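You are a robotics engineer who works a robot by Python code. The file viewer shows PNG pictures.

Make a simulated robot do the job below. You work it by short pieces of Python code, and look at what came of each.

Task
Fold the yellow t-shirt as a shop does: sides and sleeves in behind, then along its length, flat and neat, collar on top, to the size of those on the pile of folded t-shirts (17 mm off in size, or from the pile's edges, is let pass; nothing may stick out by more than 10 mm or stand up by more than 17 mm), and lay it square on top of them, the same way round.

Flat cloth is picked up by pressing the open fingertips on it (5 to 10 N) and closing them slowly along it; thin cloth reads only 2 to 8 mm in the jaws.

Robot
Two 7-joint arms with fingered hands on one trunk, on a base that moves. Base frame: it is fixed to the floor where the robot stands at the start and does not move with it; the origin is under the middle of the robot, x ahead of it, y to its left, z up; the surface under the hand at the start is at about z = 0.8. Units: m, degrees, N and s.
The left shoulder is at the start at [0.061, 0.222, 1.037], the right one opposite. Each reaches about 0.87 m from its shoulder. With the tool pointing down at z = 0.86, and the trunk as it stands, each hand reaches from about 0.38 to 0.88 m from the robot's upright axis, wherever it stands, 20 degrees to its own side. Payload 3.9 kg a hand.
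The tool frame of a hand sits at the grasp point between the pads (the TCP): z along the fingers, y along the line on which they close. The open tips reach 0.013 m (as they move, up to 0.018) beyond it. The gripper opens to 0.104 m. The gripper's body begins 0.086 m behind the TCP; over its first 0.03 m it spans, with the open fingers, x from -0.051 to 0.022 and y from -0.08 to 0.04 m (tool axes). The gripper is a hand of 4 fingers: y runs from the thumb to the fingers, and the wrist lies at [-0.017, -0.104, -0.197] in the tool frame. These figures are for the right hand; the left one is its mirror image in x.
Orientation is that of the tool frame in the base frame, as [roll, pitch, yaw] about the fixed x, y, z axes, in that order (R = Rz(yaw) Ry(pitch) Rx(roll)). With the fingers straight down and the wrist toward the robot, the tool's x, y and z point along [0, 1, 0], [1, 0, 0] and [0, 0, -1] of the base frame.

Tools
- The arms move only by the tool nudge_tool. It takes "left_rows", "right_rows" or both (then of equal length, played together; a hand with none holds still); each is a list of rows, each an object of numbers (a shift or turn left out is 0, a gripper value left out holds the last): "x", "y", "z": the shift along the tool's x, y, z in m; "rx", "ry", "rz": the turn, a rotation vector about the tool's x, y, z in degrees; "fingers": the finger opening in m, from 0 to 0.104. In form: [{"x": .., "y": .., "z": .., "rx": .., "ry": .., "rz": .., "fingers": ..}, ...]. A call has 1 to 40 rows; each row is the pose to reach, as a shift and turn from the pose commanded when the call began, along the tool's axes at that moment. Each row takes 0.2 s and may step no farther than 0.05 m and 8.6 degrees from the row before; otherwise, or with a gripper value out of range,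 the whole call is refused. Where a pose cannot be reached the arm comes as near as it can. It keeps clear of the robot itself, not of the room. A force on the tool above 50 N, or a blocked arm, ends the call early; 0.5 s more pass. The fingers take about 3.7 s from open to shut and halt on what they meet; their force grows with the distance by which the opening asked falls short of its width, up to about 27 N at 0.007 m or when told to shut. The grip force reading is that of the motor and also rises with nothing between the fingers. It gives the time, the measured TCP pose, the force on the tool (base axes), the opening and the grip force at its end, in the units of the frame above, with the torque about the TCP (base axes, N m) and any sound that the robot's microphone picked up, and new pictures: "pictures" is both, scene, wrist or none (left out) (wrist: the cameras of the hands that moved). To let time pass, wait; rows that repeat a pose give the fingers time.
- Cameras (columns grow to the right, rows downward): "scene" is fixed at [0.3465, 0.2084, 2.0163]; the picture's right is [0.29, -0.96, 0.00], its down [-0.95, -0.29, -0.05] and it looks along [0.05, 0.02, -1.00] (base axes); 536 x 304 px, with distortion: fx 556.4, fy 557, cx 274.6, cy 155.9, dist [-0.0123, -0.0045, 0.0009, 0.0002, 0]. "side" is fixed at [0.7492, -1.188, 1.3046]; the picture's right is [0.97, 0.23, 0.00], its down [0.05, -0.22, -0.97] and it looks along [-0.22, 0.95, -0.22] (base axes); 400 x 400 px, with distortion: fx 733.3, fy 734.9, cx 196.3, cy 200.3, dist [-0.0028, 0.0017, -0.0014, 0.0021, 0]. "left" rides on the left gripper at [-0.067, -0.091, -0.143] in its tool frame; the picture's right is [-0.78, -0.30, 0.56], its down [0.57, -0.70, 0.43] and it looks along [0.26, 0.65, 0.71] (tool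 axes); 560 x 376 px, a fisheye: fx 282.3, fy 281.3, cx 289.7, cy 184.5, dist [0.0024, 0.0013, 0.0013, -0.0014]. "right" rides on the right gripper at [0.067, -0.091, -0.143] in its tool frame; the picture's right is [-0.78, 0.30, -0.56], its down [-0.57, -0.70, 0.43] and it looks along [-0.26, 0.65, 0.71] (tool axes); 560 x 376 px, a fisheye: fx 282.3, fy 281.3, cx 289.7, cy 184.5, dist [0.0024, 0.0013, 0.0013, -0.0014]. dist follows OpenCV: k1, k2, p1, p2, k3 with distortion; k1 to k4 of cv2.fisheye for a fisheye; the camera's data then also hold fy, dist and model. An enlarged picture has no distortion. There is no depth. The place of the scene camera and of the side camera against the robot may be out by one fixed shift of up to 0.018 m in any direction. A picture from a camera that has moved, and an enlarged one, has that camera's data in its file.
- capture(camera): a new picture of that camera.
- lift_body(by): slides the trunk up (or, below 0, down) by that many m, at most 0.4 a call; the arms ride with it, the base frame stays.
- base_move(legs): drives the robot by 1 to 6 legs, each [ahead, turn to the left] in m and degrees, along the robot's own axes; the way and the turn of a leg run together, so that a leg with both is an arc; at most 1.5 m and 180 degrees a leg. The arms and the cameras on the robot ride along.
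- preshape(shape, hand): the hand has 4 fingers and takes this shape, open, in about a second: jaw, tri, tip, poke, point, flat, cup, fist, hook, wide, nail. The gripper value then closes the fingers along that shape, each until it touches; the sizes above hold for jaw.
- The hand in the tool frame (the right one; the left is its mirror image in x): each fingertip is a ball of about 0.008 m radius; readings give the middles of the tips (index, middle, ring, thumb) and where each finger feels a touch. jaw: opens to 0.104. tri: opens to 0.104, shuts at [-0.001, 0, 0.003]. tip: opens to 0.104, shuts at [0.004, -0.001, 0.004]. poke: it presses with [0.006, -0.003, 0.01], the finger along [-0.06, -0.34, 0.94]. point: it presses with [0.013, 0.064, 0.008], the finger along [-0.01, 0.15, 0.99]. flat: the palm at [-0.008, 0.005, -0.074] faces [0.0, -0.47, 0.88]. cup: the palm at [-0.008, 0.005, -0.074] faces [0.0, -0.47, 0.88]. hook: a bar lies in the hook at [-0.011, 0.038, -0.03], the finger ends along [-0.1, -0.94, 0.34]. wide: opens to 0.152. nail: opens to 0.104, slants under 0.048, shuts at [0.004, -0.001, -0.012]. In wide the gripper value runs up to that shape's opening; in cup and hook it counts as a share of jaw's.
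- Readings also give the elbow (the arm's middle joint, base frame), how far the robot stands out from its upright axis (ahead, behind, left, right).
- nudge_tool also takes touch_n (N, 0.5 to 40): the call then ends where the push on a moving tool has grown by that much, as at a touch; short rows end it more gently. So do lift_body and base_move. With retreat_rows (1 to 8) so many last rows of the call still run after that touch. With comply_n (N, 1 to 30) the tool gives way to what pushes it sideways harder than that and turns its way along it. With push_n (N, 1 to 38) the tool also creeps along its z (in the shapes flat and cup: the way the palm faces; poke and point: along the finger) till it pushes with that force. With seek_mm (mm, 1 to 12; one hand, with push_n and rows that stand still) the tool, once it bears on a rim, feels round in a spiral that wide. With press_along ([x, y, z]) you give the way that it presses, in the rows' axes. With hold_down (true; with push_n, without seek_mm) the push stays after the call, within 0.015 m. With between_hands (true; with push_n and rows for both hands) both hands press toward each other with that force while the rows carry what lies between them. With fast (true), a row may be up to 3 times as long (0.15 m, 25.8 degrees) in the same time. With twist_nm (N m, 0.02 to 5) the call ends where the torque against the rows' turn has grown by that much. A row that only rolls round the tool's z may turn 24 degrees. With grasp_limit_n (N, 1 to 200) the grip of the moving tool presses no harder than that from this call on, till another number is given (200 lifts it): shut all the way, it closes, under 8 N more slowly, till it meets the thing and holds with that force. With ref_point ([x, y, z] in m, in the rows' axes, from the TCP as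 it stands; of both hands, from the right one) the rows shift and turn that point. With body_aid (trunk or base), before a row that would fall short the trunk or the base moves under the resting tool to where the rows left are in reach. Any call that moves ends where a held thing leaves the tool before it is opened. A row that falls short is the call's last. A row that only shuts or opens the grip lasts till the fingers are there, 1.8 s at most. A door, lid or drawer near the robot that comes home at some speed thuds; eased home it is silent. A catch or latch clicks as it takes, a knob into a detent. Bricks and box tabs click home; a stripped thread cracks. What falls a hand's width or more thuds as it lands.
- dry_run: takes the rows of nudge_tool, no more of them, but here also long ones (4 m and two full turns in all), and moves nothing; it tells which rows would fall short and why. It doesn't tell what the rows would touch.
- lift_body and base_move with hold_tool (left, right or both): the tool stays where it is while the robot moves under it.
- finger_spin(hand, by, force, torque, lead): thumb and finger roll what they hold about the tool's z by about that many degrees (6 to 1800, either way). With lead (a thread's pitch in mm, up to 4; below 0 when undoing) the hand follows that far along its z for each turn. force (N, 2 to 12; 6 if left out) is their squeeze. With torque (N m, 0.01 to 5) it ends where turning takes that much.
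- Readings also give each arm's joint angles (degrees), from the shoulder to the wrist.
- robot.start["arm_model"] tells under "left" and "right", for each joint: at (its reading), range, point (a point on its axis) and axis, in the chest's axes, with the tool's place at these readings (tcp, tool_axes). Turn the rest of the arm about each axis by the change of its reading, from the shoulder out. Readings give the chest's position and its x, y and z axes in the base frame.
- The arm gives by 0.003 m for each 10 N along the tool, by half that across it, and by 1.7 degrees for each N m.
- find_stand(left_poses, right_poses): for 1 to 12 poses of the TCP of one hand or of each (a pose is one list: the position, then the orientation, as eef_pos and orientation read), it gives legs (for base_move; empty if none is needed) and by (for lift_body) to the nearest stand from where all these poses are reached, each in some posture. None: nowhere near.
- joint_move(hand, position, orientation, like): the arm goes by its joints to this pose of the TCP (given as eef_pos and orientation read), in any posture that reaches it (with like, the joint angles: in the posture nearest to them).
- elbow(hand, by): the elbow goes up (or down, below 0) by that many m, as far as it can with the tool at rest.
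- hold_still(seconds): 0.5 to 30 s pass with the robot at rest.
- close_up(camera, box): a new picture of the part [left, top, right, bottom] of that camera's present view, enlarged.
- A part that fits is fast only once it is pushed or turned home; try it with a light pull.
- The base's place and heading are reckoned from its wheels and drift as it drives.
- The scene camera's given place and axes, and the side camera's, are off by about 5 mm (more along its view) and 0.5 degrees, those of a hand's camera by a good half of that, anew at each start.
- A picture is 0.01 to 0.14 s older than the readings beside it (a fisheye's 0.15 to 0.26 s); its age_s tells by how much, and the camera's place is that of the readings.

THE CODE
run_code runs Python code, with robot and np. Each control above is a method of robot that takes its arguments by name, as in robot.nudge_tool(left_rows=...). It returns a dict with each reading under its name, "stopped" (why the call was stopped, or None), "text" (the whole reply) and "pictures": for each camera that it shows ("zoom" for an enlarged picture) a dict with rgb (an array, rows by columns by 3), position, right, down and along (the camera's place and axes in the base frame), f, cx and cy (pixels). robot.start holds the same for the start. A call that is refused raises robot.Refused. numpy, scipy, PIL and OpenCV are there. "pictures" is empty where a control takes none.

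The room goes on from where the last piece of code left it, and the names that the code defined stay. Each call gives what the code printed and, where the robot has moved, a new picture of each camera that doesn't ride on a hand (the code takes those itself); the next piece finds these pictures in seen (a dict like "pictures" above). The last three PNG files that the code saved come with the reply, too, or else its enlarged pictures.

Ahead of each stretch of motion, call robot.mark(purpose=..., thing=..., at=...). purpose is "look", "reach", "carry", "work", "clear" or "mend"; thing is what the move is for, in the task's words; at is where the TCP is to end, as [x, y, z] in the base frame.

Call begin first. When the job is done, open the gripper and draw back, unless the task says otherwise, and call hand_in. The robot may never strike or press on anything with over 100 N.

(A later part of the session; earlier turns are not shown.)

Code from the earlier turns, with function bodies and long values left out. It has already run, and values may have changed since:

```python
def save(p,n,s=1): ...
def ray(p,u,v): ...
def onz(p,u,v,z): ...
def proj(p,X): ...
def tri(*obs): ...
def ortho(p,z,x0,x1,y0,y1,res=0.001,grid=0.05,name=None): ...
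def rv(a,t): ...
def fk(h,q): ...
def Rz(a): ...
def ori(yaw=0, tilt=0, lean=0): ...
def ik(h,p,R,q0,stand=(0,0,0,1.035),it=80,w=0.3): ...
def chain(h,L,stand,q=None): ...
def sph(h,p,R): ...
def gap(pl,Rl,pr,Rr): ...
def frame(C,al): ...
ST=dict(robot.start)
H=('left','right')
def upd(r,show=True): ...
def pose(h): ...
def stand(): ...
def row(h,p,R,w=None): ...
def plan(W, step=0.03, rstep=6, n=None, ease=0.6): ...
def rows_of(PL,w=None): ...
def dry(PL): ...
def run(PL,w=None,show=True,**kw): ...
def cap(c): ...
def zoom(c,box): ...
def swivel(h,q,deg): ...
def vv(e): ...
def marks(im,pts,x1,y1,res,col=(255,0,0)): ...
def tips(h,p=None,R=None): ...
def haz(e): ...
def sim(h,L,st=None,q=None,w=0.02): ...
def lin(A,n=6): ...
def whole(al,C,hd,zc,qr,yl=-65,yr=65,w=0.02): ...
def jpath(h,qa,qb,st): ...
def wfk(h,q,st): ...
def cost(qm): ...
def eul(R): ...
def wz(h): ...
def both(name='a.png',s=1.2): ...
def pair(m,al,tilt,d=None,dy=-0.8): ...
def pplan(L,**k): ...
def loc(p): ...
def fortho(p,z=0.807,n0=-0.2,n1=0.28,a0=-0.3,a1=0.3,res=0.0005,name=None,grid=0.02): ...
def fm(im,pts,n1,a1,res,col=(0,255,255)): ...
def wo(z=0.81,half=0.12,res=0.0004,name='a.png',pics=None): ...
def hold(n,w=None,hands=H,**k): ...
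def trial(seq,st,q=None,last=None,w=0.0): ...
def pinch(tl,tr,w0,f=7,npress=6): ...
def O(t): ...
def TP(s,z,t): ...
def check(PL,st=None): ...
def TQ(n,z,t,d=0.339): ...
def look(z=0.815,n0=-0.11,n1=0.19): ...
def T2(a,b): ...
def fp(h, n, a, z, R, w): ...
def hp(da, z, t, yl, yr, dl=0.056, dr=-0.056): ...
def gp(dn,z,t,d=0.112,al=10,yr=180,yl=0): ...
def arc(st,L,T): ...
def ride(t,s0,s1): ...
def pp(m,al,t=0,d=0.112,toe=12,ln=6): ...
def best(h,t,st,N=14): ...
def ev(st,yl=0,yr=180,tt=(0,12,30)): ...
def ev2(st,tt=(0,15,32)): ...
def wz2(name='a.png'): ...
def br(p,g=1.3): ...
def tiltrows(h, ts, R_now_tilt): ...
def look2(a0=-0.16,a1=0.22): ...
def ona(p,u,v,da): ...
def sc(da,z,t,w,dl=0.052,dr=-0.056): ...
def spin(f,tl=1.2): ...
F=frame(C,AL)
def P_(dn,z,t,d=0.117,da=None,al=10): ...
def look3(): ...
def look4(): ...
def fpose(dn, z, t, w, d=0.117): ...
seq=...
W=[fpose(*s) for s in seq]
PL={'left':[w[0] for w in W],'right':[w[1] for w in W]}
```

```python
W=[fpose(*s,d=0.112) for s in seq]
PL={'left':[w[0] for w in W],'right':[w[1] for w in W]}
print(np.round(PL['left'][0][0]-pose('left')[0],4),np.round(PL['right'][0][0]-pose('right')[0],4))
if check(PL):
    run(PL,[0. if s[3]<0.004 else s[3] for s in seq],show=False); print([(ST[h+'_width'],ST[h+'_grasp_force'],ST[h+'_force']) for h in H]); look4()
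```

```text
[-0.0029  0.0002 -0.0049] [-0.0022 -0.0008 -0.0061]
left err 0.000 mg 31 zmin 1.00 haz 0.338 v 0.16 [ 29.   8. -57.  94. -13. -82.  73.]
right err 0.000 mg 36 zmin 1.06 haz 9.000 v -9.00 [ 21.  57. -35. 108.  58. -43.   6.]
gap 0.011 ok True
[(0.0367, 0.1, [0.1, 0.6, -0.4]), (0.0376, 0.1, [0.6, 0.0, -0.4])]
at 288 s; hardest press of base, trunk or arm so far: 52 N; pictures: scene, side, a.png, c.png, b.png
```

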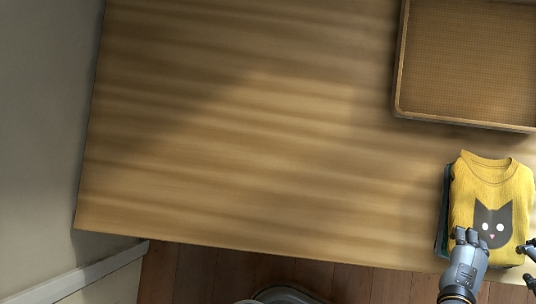

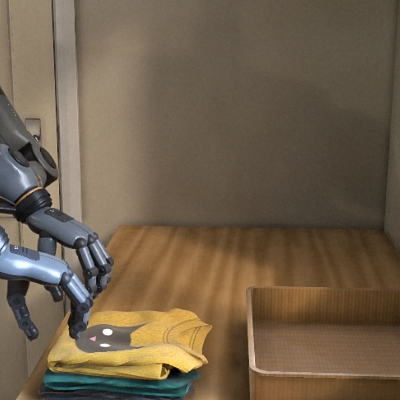

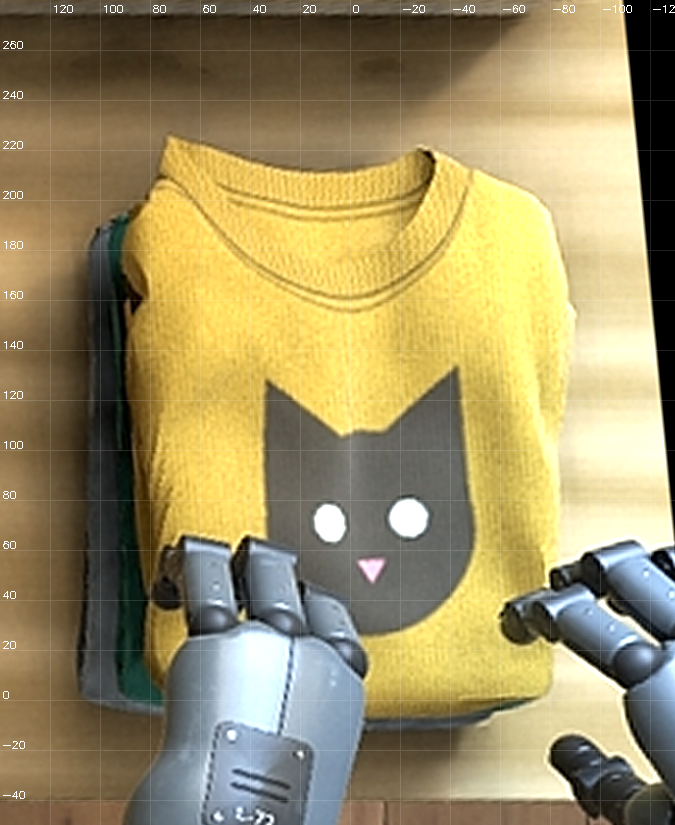

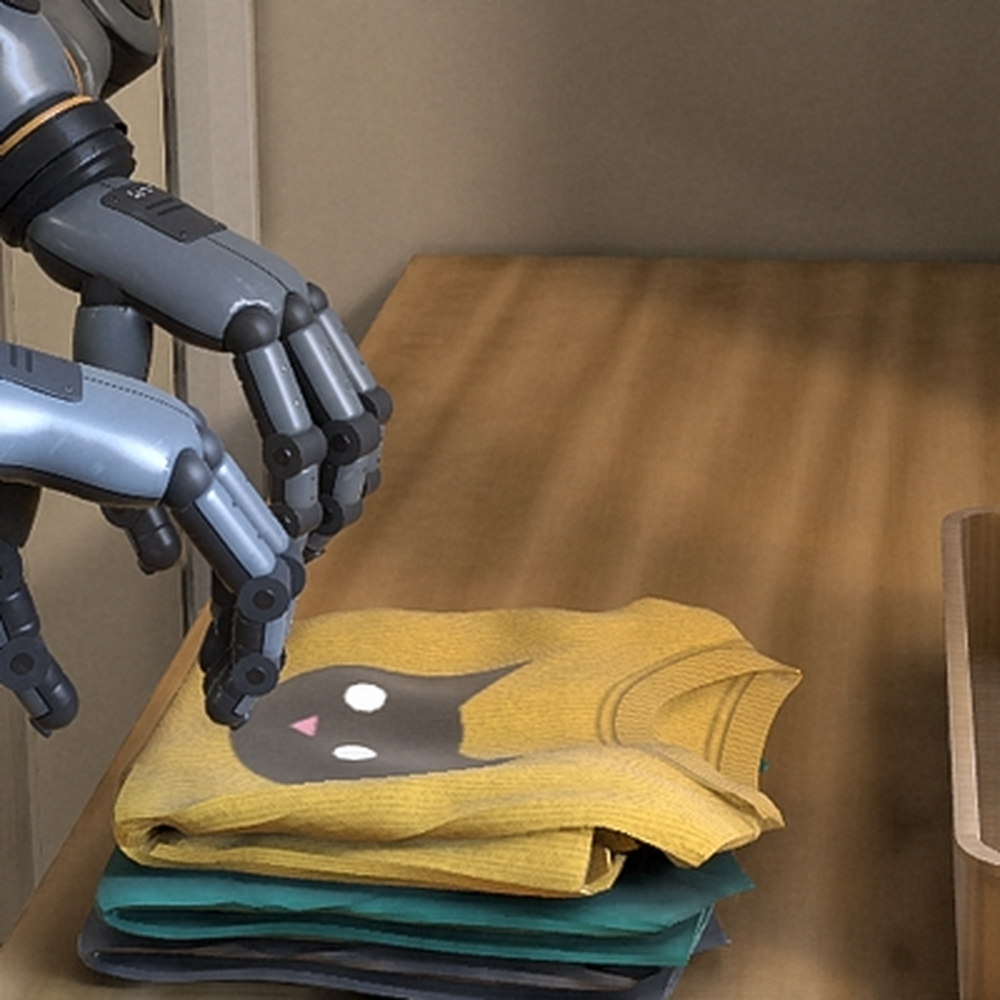

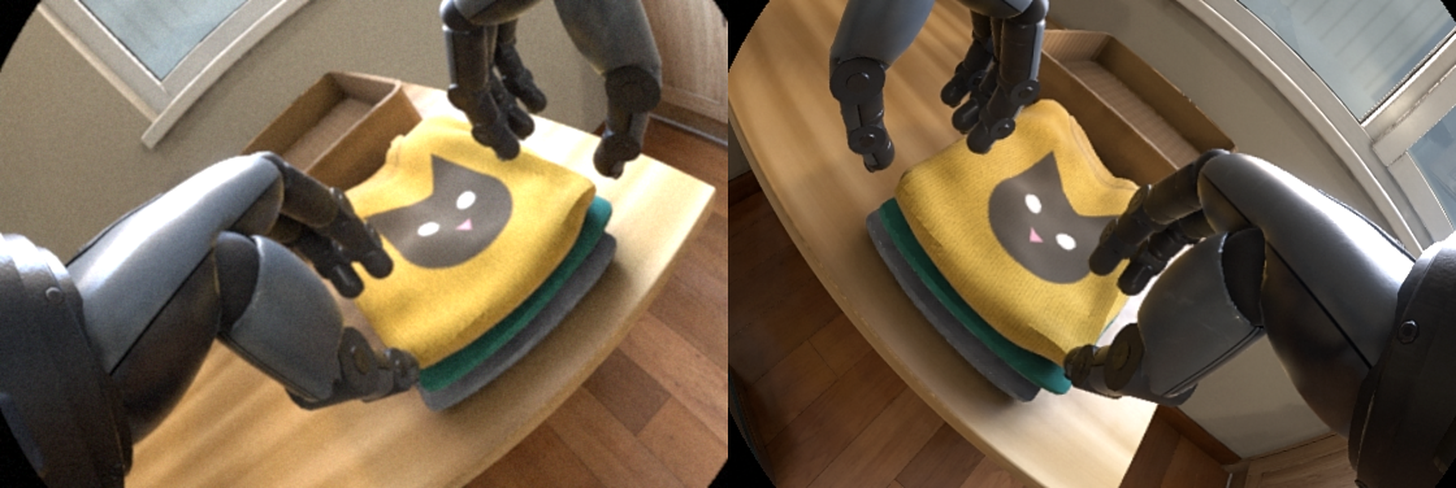

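```python
sd=zoom('side',[30,285,230,400]); Zs=zoom('scene',[420,135,536,285]); zl=zoom('left',[250,70,490,320]); zr=zoom('right',[90,60,350,320])
save(sd,'a.png',3.2); print(sd['rgb'].shape,Zs['rgb'].shape)
save({'rgb':np.hstack([zl['rgb'],zr['rgb']])},'b.png',1.3); save(Zs,'c.png',2.5)
```

```text
(400, 400, 3) (306, 536, 3)
at 288 s; hardest press of base, trunk or arm so far: 52 N; pictures: a.png, b.png, c.png
```

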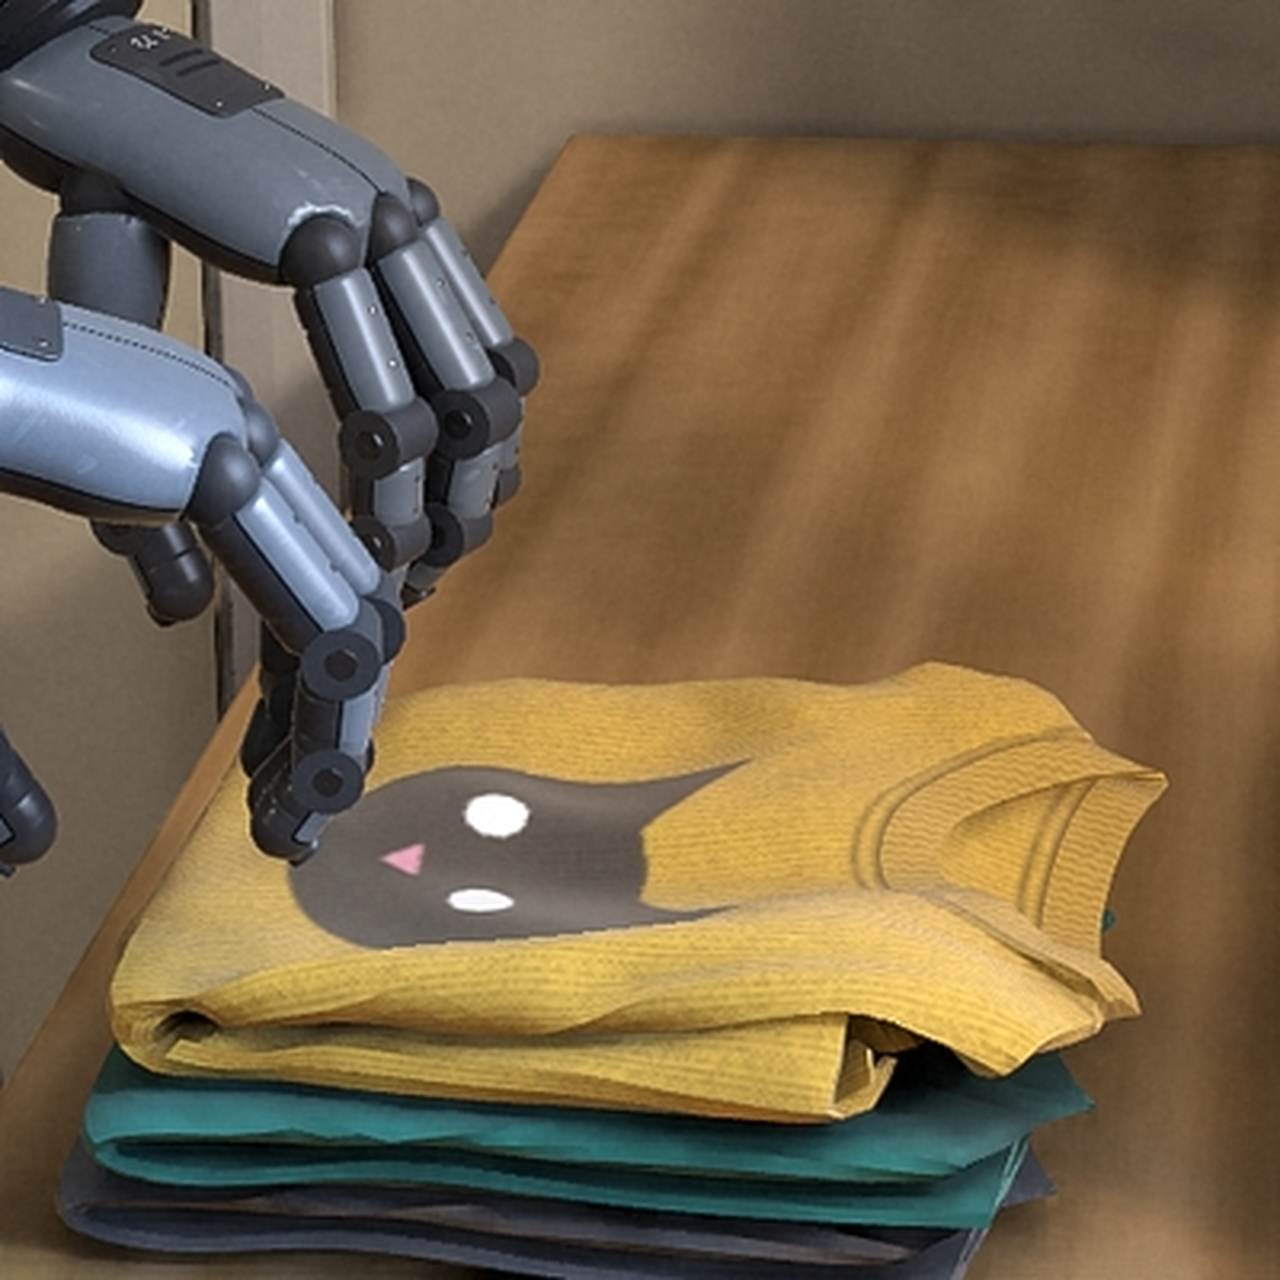

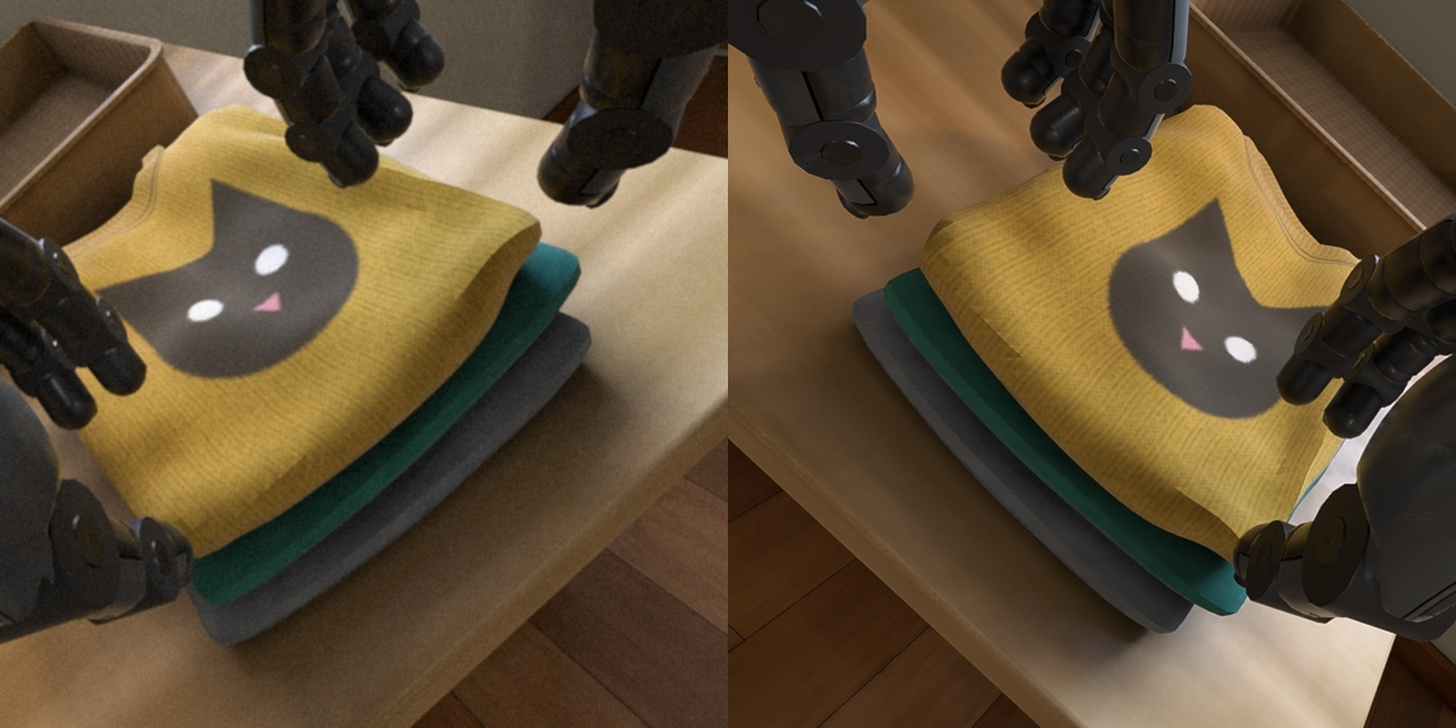

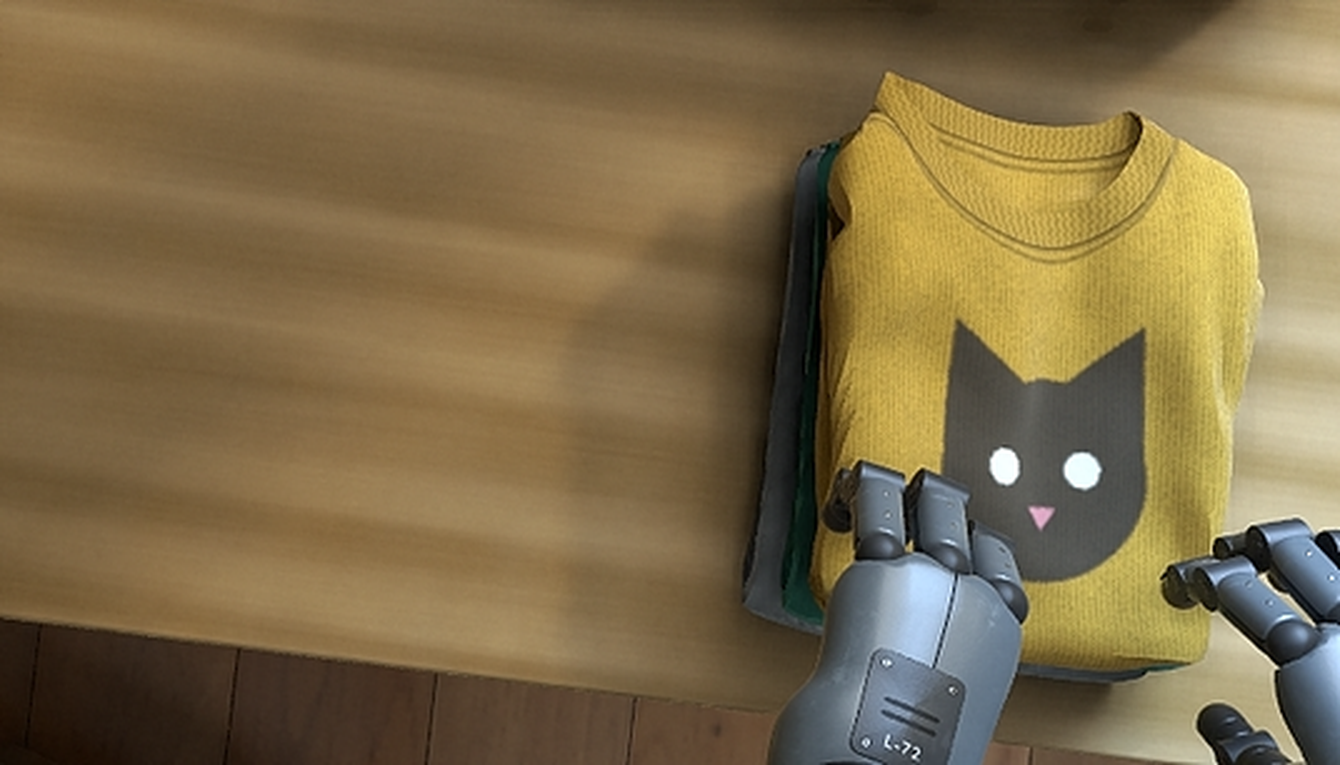

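```python
def TT(s=None,c=None,l=None,r=None):
    o=[]
    if s:o.append((sd,s[0]/3.2,s[1]/3.2))
    if c:o.append((Zs,c[0]/2.5,c[1]/2.5))
    if l:o.append((zl,l[0]/1.3,l[1]/1.3))
    if r:o.append((zr,r[0]/1.3-560,r[1]/1.3))
    X,e=tri(*o); return np.round([*loc(X),X[2]],3),e
for nm,kw in [('eyeL',dict(s=(497,815),c=(1005,466))),('eyeR',dict(s=(480,900),c=(1082,470))),('nose',dict(s=(408,858),c=(1041,516))),('earL',dict(s=(750,760),c=(958,319))),('earR',dict(s=(735,906),c=(1145,327))),
  ('collar L',dict(s=(1167,775),c=(887,72))),('collar R',dict(s=(1140,1012),c=(1132,112))),('neck low',dict(s=(855,850),c=(1050,261))),('sh R',dict(s=(1010,1075),c=(1248,185))),('hem R',dict(s=(833,1118),c=(1264,292))),('fold R',dict(s=(112,1010),c=(1203,657))),('sh L top',dict(s=(930,662),c=(850,218))),
  ('eyeL w',dict(l=(206,309),r=(1186,286))),('eyeR w',dict(l=(271,259),r=(1240,349))),('eyeL w+s',dict(l=(206,309),r=(1186,286),s=(497,815))),('foldL w',dict(l=(200,557),r=(920,258))),('tealL w',dict(l=(212,600),r=(884,288))),('tealR w',dict(l=(580,268),r=(1232,612))),('greyL w',dict(l=(225,645),r=(855,308))),('greyR w',dict(l=(590,340),r=(1162,632)))]:
    print(nm,*TT(**kw))
k=1/3.2
for nm,u,v,da in [('left ridge',500,680,0.07),('left ridge2',740,678,0.075),('right ridge',380,950,-0.055),('right ridge2',860,895,-0.05),('teal collar R',1095,1105,-0.055),('teal fold R',85,1135,-0.085),('teal top R',600,1140,-0.08),('grey collar R',1057,1190,-0.04),('grey fold',57,1205,-0.07),('yel bottom',500,1092,-0.07),('hem top',848,1015,-0.075)]:
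    print(nm,ona(sd,u*k,v*k,da))
```

```text
eyeL [0.07  0.014 0.873] [0.0014, 0.0014]
eyeR [ 0.071 -0.019  0.867] [0.0015, 0.0015]
nose [ 0.052 -0.004  0.87 ] [0.001, 0.001]
earL [0.126 0.04  0.877] [0.0015, 0.0015]
earR [ 0.131 -0.036  0.874] [0.0016, 0.0016]
collar L [0.223 0.074 0.862] [0.001, 0.001]
collar R [ 0.22  -0.032  0.849] [0.0009, 0.0009]
neck low [0.154 0.004 0.871] [0.0012, 0.0012]
sh R [ 0.195 -0.079  0.857] [0.0015, 0.0015]
hem R [ 0.155 -0.092  0.852] [0.0016, 0.0016]
fold R [ 0.002 -0.076  0.865] [0.002, 0.002]
sh L top [0.162 0.09  0.883] [0.0006, 0.0006]
eyeL w [0.074 0.005 0.876] [0.0019, 0.0019]
eyeR w [ 0.076 -0.028  0.869] [0.0017, 0.0017]
eyeL w+s [0.071 0.005 0.878] [0.0015, 0.0015, 0.0026]
foldL w [0.006 0.066 0.865] [0.0028, 0.0028]
tealL w [0.005 0.076 0.84 ] [0.0016, 0.0016]
tealR w [ 0.004 -0.093  0.837] [0.0033, 0.0033]
greyL w [0.003 0.086 0.818] [0.0027, 0.0027]
greyR w [-0.008 -0.08   0.817] [0.0022, 0.0022]
left ridge [0.06  0.07  0.884]
left ridge2 [0.118 0.075 0.884]
right ridge [ 0.054 -0.055  0.871]
right ridge2 [ 0.159 -0.05   0.884]
teal collar R [ 0.21  -0.055  0.838]
teal fold R [-0.004 -0.085  0.84 ]
teal top R [ 0.106 -0.08   0.84 ]
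grey collar R [ 0.201 -0.04   0.81 ]
grey fold [-0.016 -0.07   0.816]
yel bottom [ 0.083 -0.07   0.845]
hem top [ 0.159 -0.075  0.867]
at 288 s; hardest press of base, trunk or arm so far: 52 N; pictures: none, as the robot has not moved
```

```python
def fp2(dn,zl_,zr_,t,w=0.038,d=0.108):
    a=fpose(dn,zl_,t,w,d)[0]; b=fpose(dn,zr_,t,w,d)[1]; return a,b
W=[fp2(0.058,0.903,0.9,-2),fp2(0.072,0.889,0.882,-8),fp2(0.070,0.878,0.870,-8),fp2(0.056,0.876,0.868,-8)]
PL=plan({'left':[w[0] for w in W],'right':[w[1] for w in W]},step=0.007,rstep=4)
print(len(PL['left']))
if check(PL):
    robot.mark(purpose='work',thing='yellow t-shirt: smooth it to size on the pile',at=list(W[-1][0][0]))
    run(PL,show=False); print([(ST[h+'_force']) for h in H])
    sd=zoom('side',[30,285,230,400]); save(sd,'b.png',3.2)
    Zs=zoom('scene',[420,135,536,285]); fortho(Zs,0.865,n0=-0.05,n1=0.28,a0=-0.13,a1=0.14,res=0.0004,name='a.png')
```

```text
12
left err 0.000 mg 31 zmin 1.03 haz 0.349 v 0.15 [ 35.  10. -52.  88.  10. -82.  71.]
right err 0.000 mg 37 zmin 1.11 haz 9.000 v -9.00 [ 35.  49. -43.  92.  66. -59.   4.]
gap 0.016 ok True
[[0.4, 0.5, 0.4], [0.9, 0.0, -0.2]]
at 291 s; hardest press of base, trunk or arm so far: 52 N; pictures: scene, side, b.png, a.png
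```

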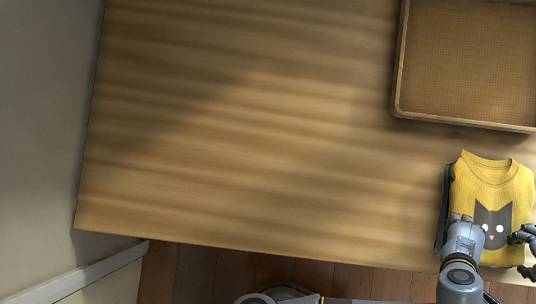

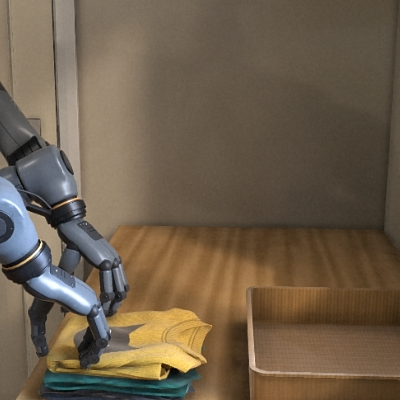

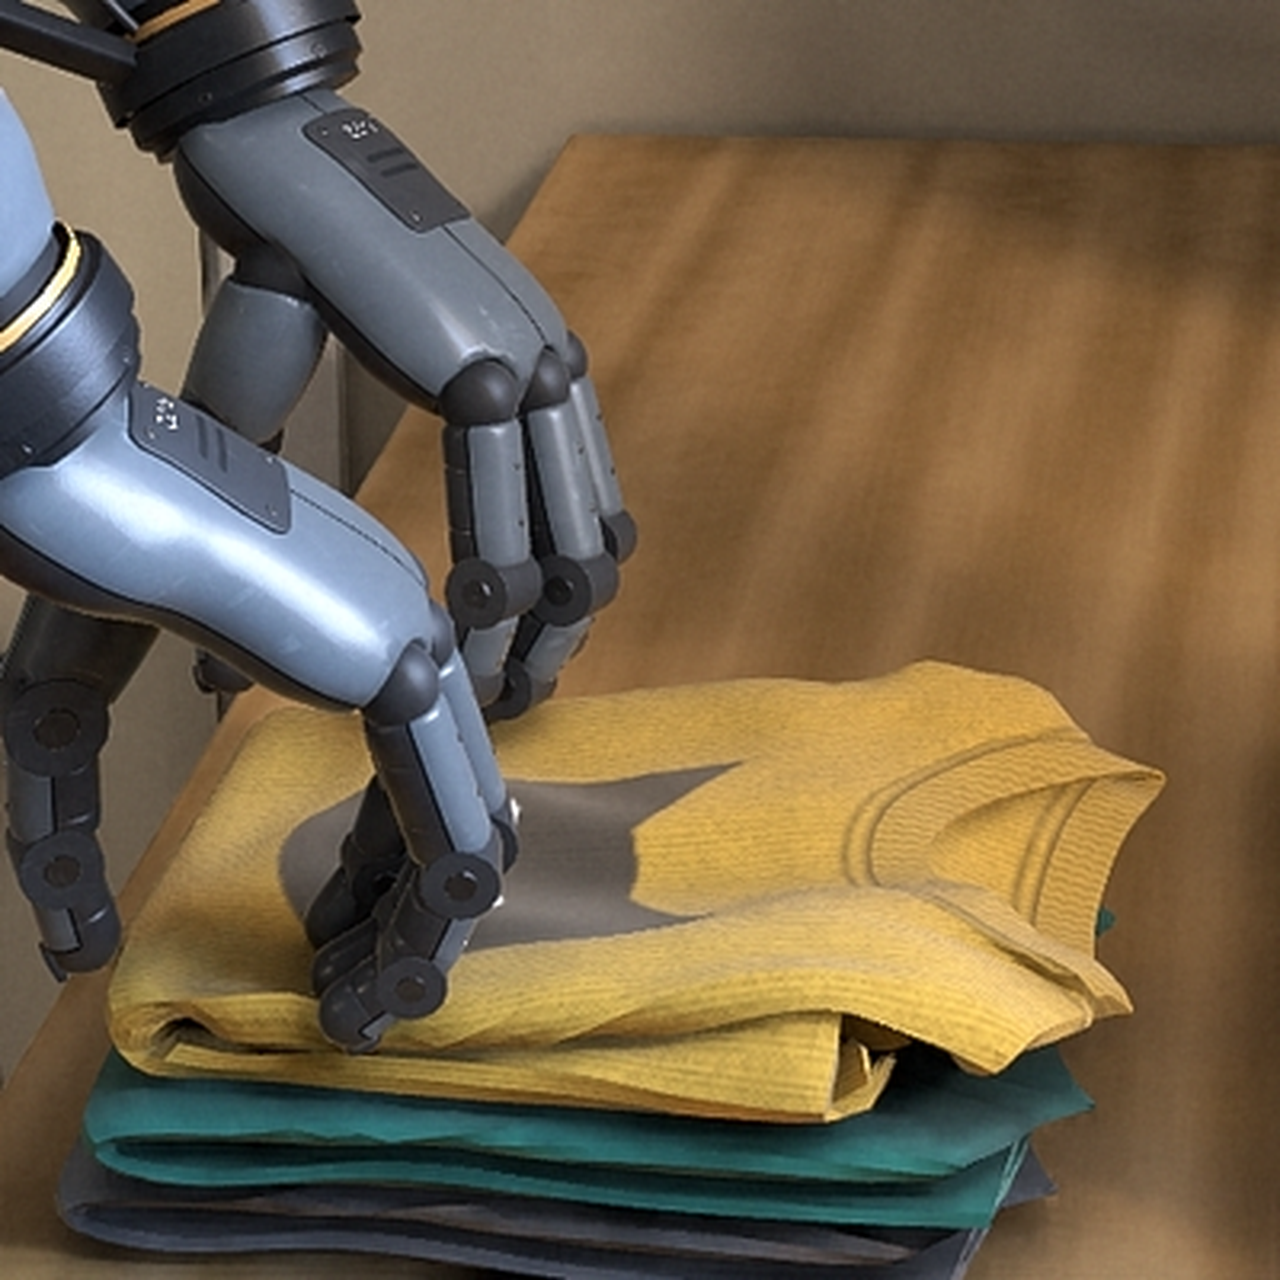

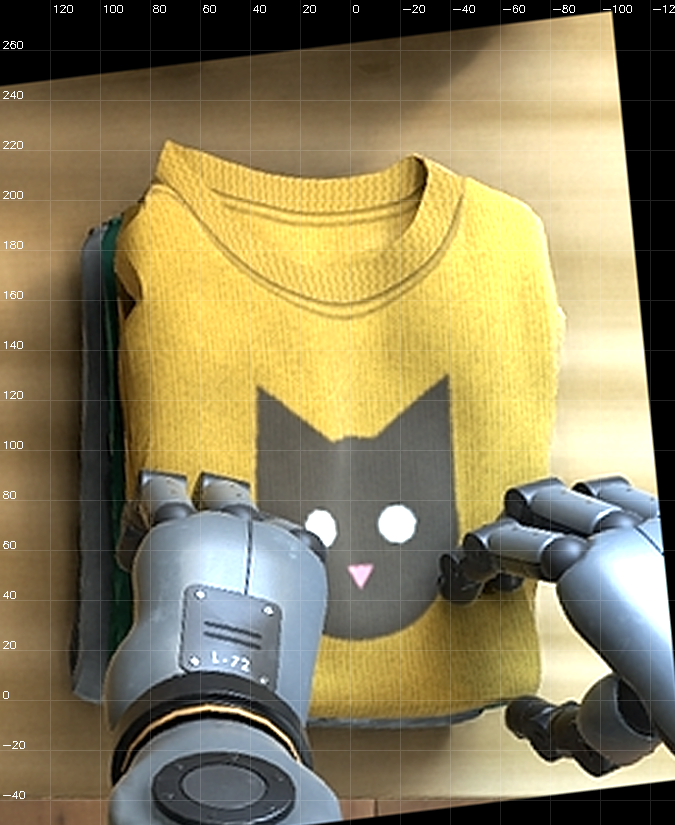

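```python
pl,Rl=pose('left'); pr,Rr=pose('right')
NP=np.array([0,-0.47,0.88]); NP/=np.linalg.norm(NP); PP=np.array([-0.008,0.005,-0.074])
def palm(dn,da,z,yaw=10,t=28.1,ln=0):
    R=ori(yaw,t,ln); return F(dn,da,z)-R@PP,R
print(ori(10,28.1)@NP)
tr=palm(0.05,-0.062,0.99,t=22)
PL=plan({'left':[(pl+[0,0,0.03],Rl),(F(0.03,0.13,0.96),ori(-8,0,-4)),(F(0.03,0.22,0.99),ori(-10,5,0))],'right':[(pr+[0,0,0.03],Rr),(pr*0.4+tr[0]*0.6+[0,0,0.015],ori(18,8,3)),tr]},step=0.025,rstep=5)
print(len(PL['left']))
if check(PL):
    robot.mark(purpose='reach',thing='yellow t-shirt: press it flat on the pile',at=list(palm(0.06,-0.062,0.86)[0]))
    run(PL,show=False)
    upd(robot.preshape(shape='flat',hand='right'))
    print([np.round([*loc(t),t[2]],3) for t in tips('right')],ST['right_fingertips'])
    print([(np.round((np.array(t)-PP)@NP,3)) for t in ST['right_fingertips']])
    save(zoom('side',[0,190,230,400]),'b.png',2.8)
    Zs=zoom('scene',[420,135,536,285]); fortho(Zs,0.865,n0=-0.05,n1=0.28,a0=-0.13,a1=0.14,res=0.0004,name='a.png')
```

```text
[-0.0001 -0.     -1.    ]
11
left err 0.000 mg 15 zmin 1.04 haz 0.216 v 0.29 [ 25.  37. -47. 129.   7. -92.  63.]
right err 0.000 mg 40 zmin 1.04 haz 9.000 v -9.00 [ 16.  41. -34. 104.  16. -38.  32.]
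gap 0.017 ok True
t 294.5 stopped: None | base [-0.1926, -0.0196, -10.3] chest z 1.2554 out [0.74, 0.24, 0.44, 0.48]
  l [0.3187, -0.0328, 0.9898] [175.1, 0.2, 80.1] F [0.1, 0.4, -0.5] w 0.0367 g 0.1 
     q [24.8, 37.1, -47.3, 128.8, 7.3, -92.2, 63.3] elb [0.0841, 0.306, 1.046]
  r [0.4078, -0.2944, 0.9192] [158.2, -0.1, 100.1] F [0.6, -0.1, -0.5] w 0.0959 g 0.2 
     q [16.2, 40.8, -33.7, 103.6, 16.6, -37.9, 31.1] elb [-0.0909, -0.4379, 1.0431]
   hardest press of base, trunk or arm so far 52 N
   stops so far 1
[array([ 0.151, -0.037,  0.973]), array([ 0.159, -0.065,  0.967]), array([ 0.153, -0.092,  0.971]), array([ 0.104, -0.006,  0.98 ])] [[0.0164, 0.0929, -0.0208], [-0.0112, 0.0975, -0.0122], [-0.0378, 0.0936, -0.0187], [0.0479, 0.0518, -0.0451]]
[np.float64(0.006), np.float64(0.011), np.float64(0.007), np.float64(0.003)]
at 295 s; hardest press of base, trunk or arm so far: 52 N; pictures: scene, side, b.png, a.png
```

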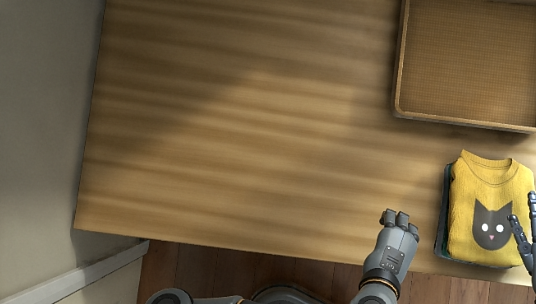

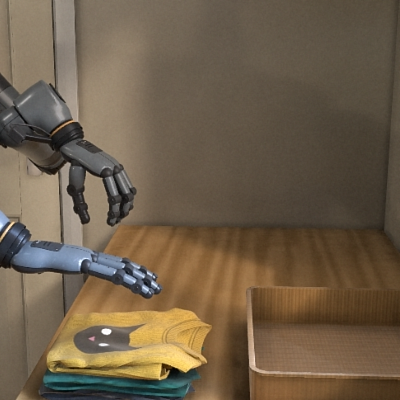

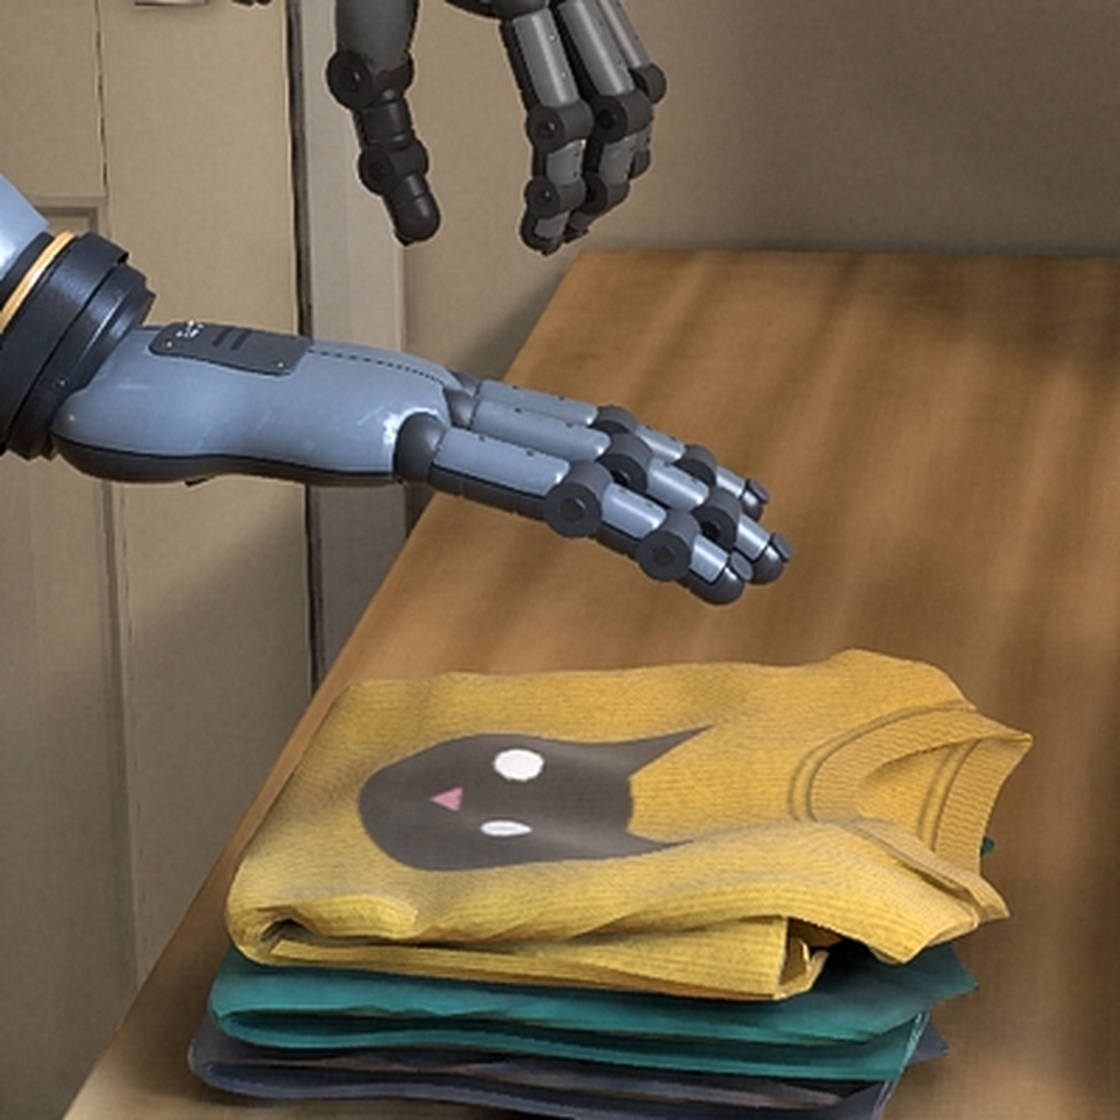

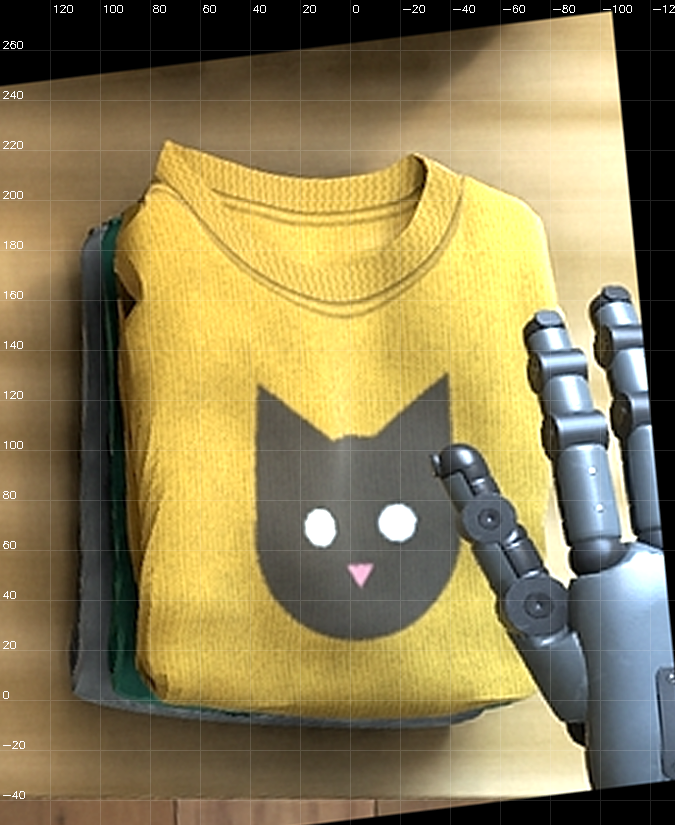

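```python
W=[palm(0.066,-0.072,0.935,t=27),palm(0.070,-0.072,0.905,t=29),palm(0.068,-0.064,0.876,t=29)]
PL=plan({'right':W},step=0.014)
if check(PL):
    robot.mark(purpose='work',thing='yellow t-shirt: press it flat on the pile',at=list(W[-1][0]))
    run(PL,show=False,touch_n=12); print(ST['stopped'] if 'stopped' in ST else '',ST['right_force'])
    hold(8,hands=['right'],push_n=9); print(ST['right_force'],[np.round([*loc(t),t[2]],3) for t in tips('right')])
    save(zoom('side',[0,230,230,400]),'b.png',2.8)
    Zs=zoom('scene',[420,135,536,285]); fortho(Zs,0.86,n0=-0.05,n1=0.28,a0=-0.13,a1=0.14,res=0.0004,name='a.png')
```

```text
right err 0.000 mg 42 zmin 1.00 haz 9.000 v -9.00 [ 14.  24. -31.  78.   3. -14.  27.]
gap 0.160 ok True
None [0.6, 0.1, -0.4]
[1.7, -1.8, 8.8] [array([ 0.172, -0.04 ,  0.863]), array([ 0.184, -0.068,  0.865]), array([ 0.174, -0.096,  0.862]), array([ 0.127, -0.017,  0.864])]
at 302 s; hardest press of base, trunk or arm so far: 52 N; pictures: scene, side, b.png, a.png
```

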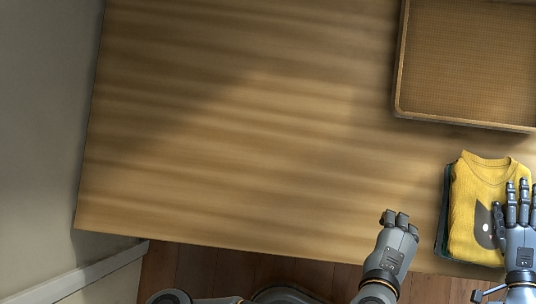

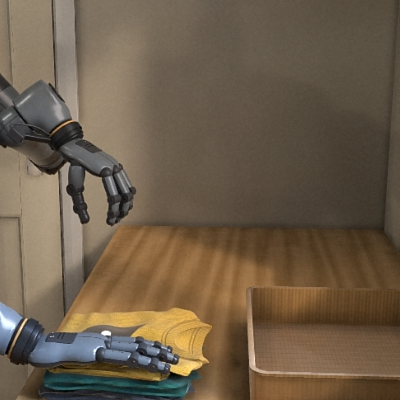

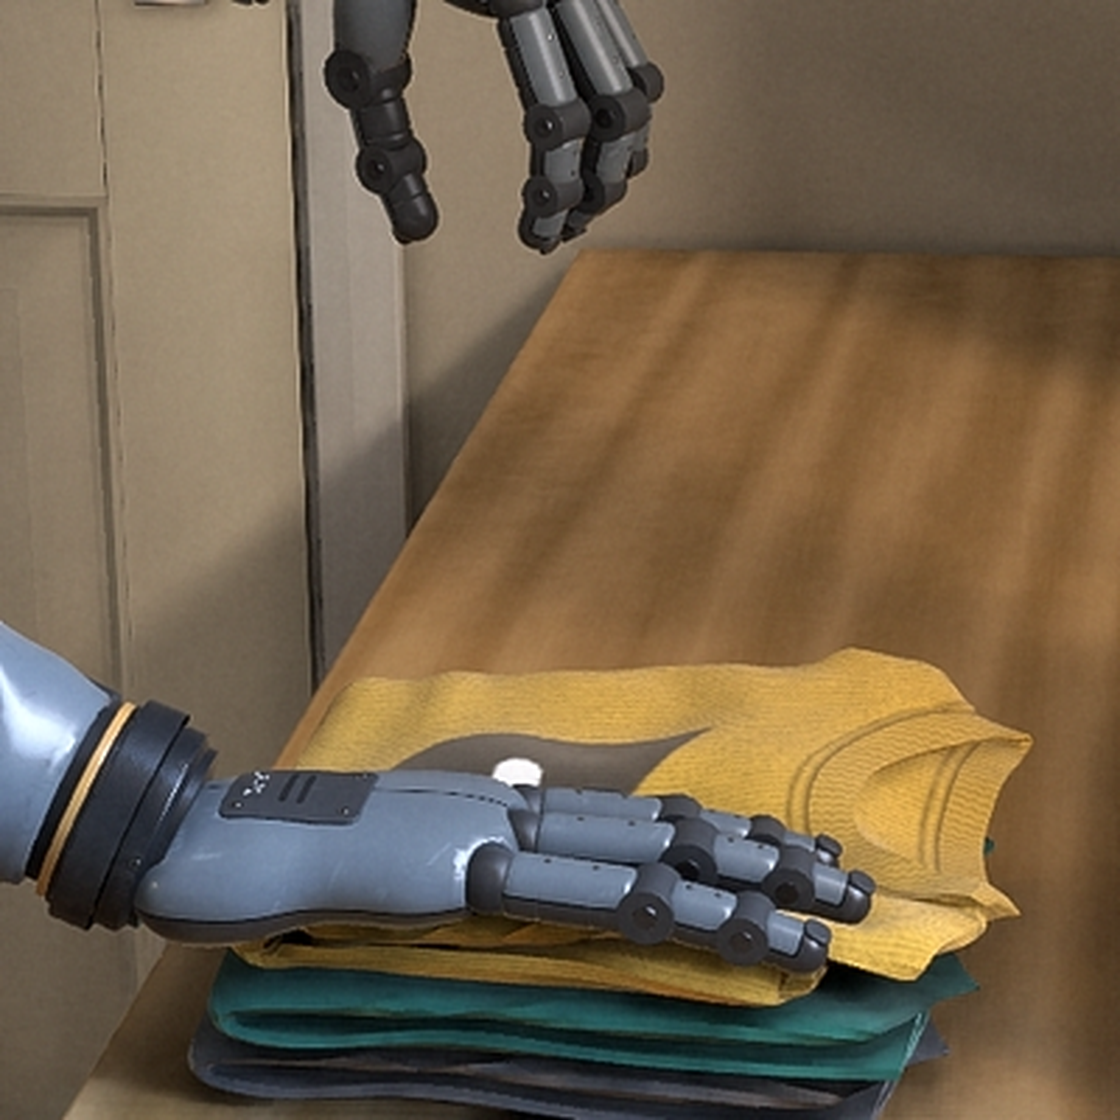

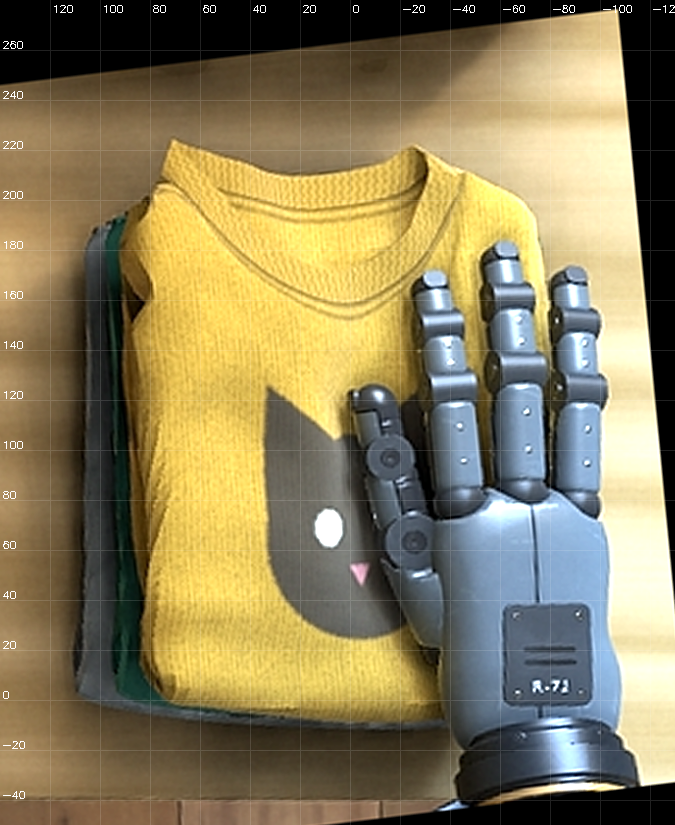

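```python
pr,Rr=pose('right')
W=[(pr+[0,0,0.03],Rr),palm(0.069,-0.03,0.928,t=28),palm(0.07,0.04,0.93,t=28),palm(0.070,0.060,0.912,t=29),palm(0.068,0.053,0.877,t=29)]
PL=plan({'right':W},step=0.018)
print(len(PL['right']))
if check(PL):
    robot.mark(purpose='work',thing='yellow t-shirt: press it flat on the pile',at=list(W[-1][0]))
    run(PL,show=False); print(ST['right_force'])
    hold(8,hands=['right'],push_n=9); print(ST['right_force'],[np.round([*loc(t),t[2]],3) for t in tips('right')])
    save(zoom('side',[0,230,230,400]),'b.png',2.8)
    Zs=zoom('scene',[420,135,536,285]); fortho(Zs,0.86,n0=-0.05,n1=0.28,a0=-0.13,a1=0.14,res=0.0004,name='a.png')
```

```text
15
right err 0.000 mg 31 zmin 0.97 haz 9.000 v -9.00 [  7.   8. -30.  81. -18. -20.  31.]
gap 0.090 ok True
[0.7, 0.4, -0.2]
[1.3, 0.8, 7.1] [array([0.172, 0.08 , 0.859]), array([0.182, 0.051, 0.861]), array([0.172, 0.024, 0.86 ]), array([0.126, 0.103, 0.859])]
at 308 s; hardest press of base, trunk or arm so far: 52 N; pictures: scene, side, b.png, a.png
```

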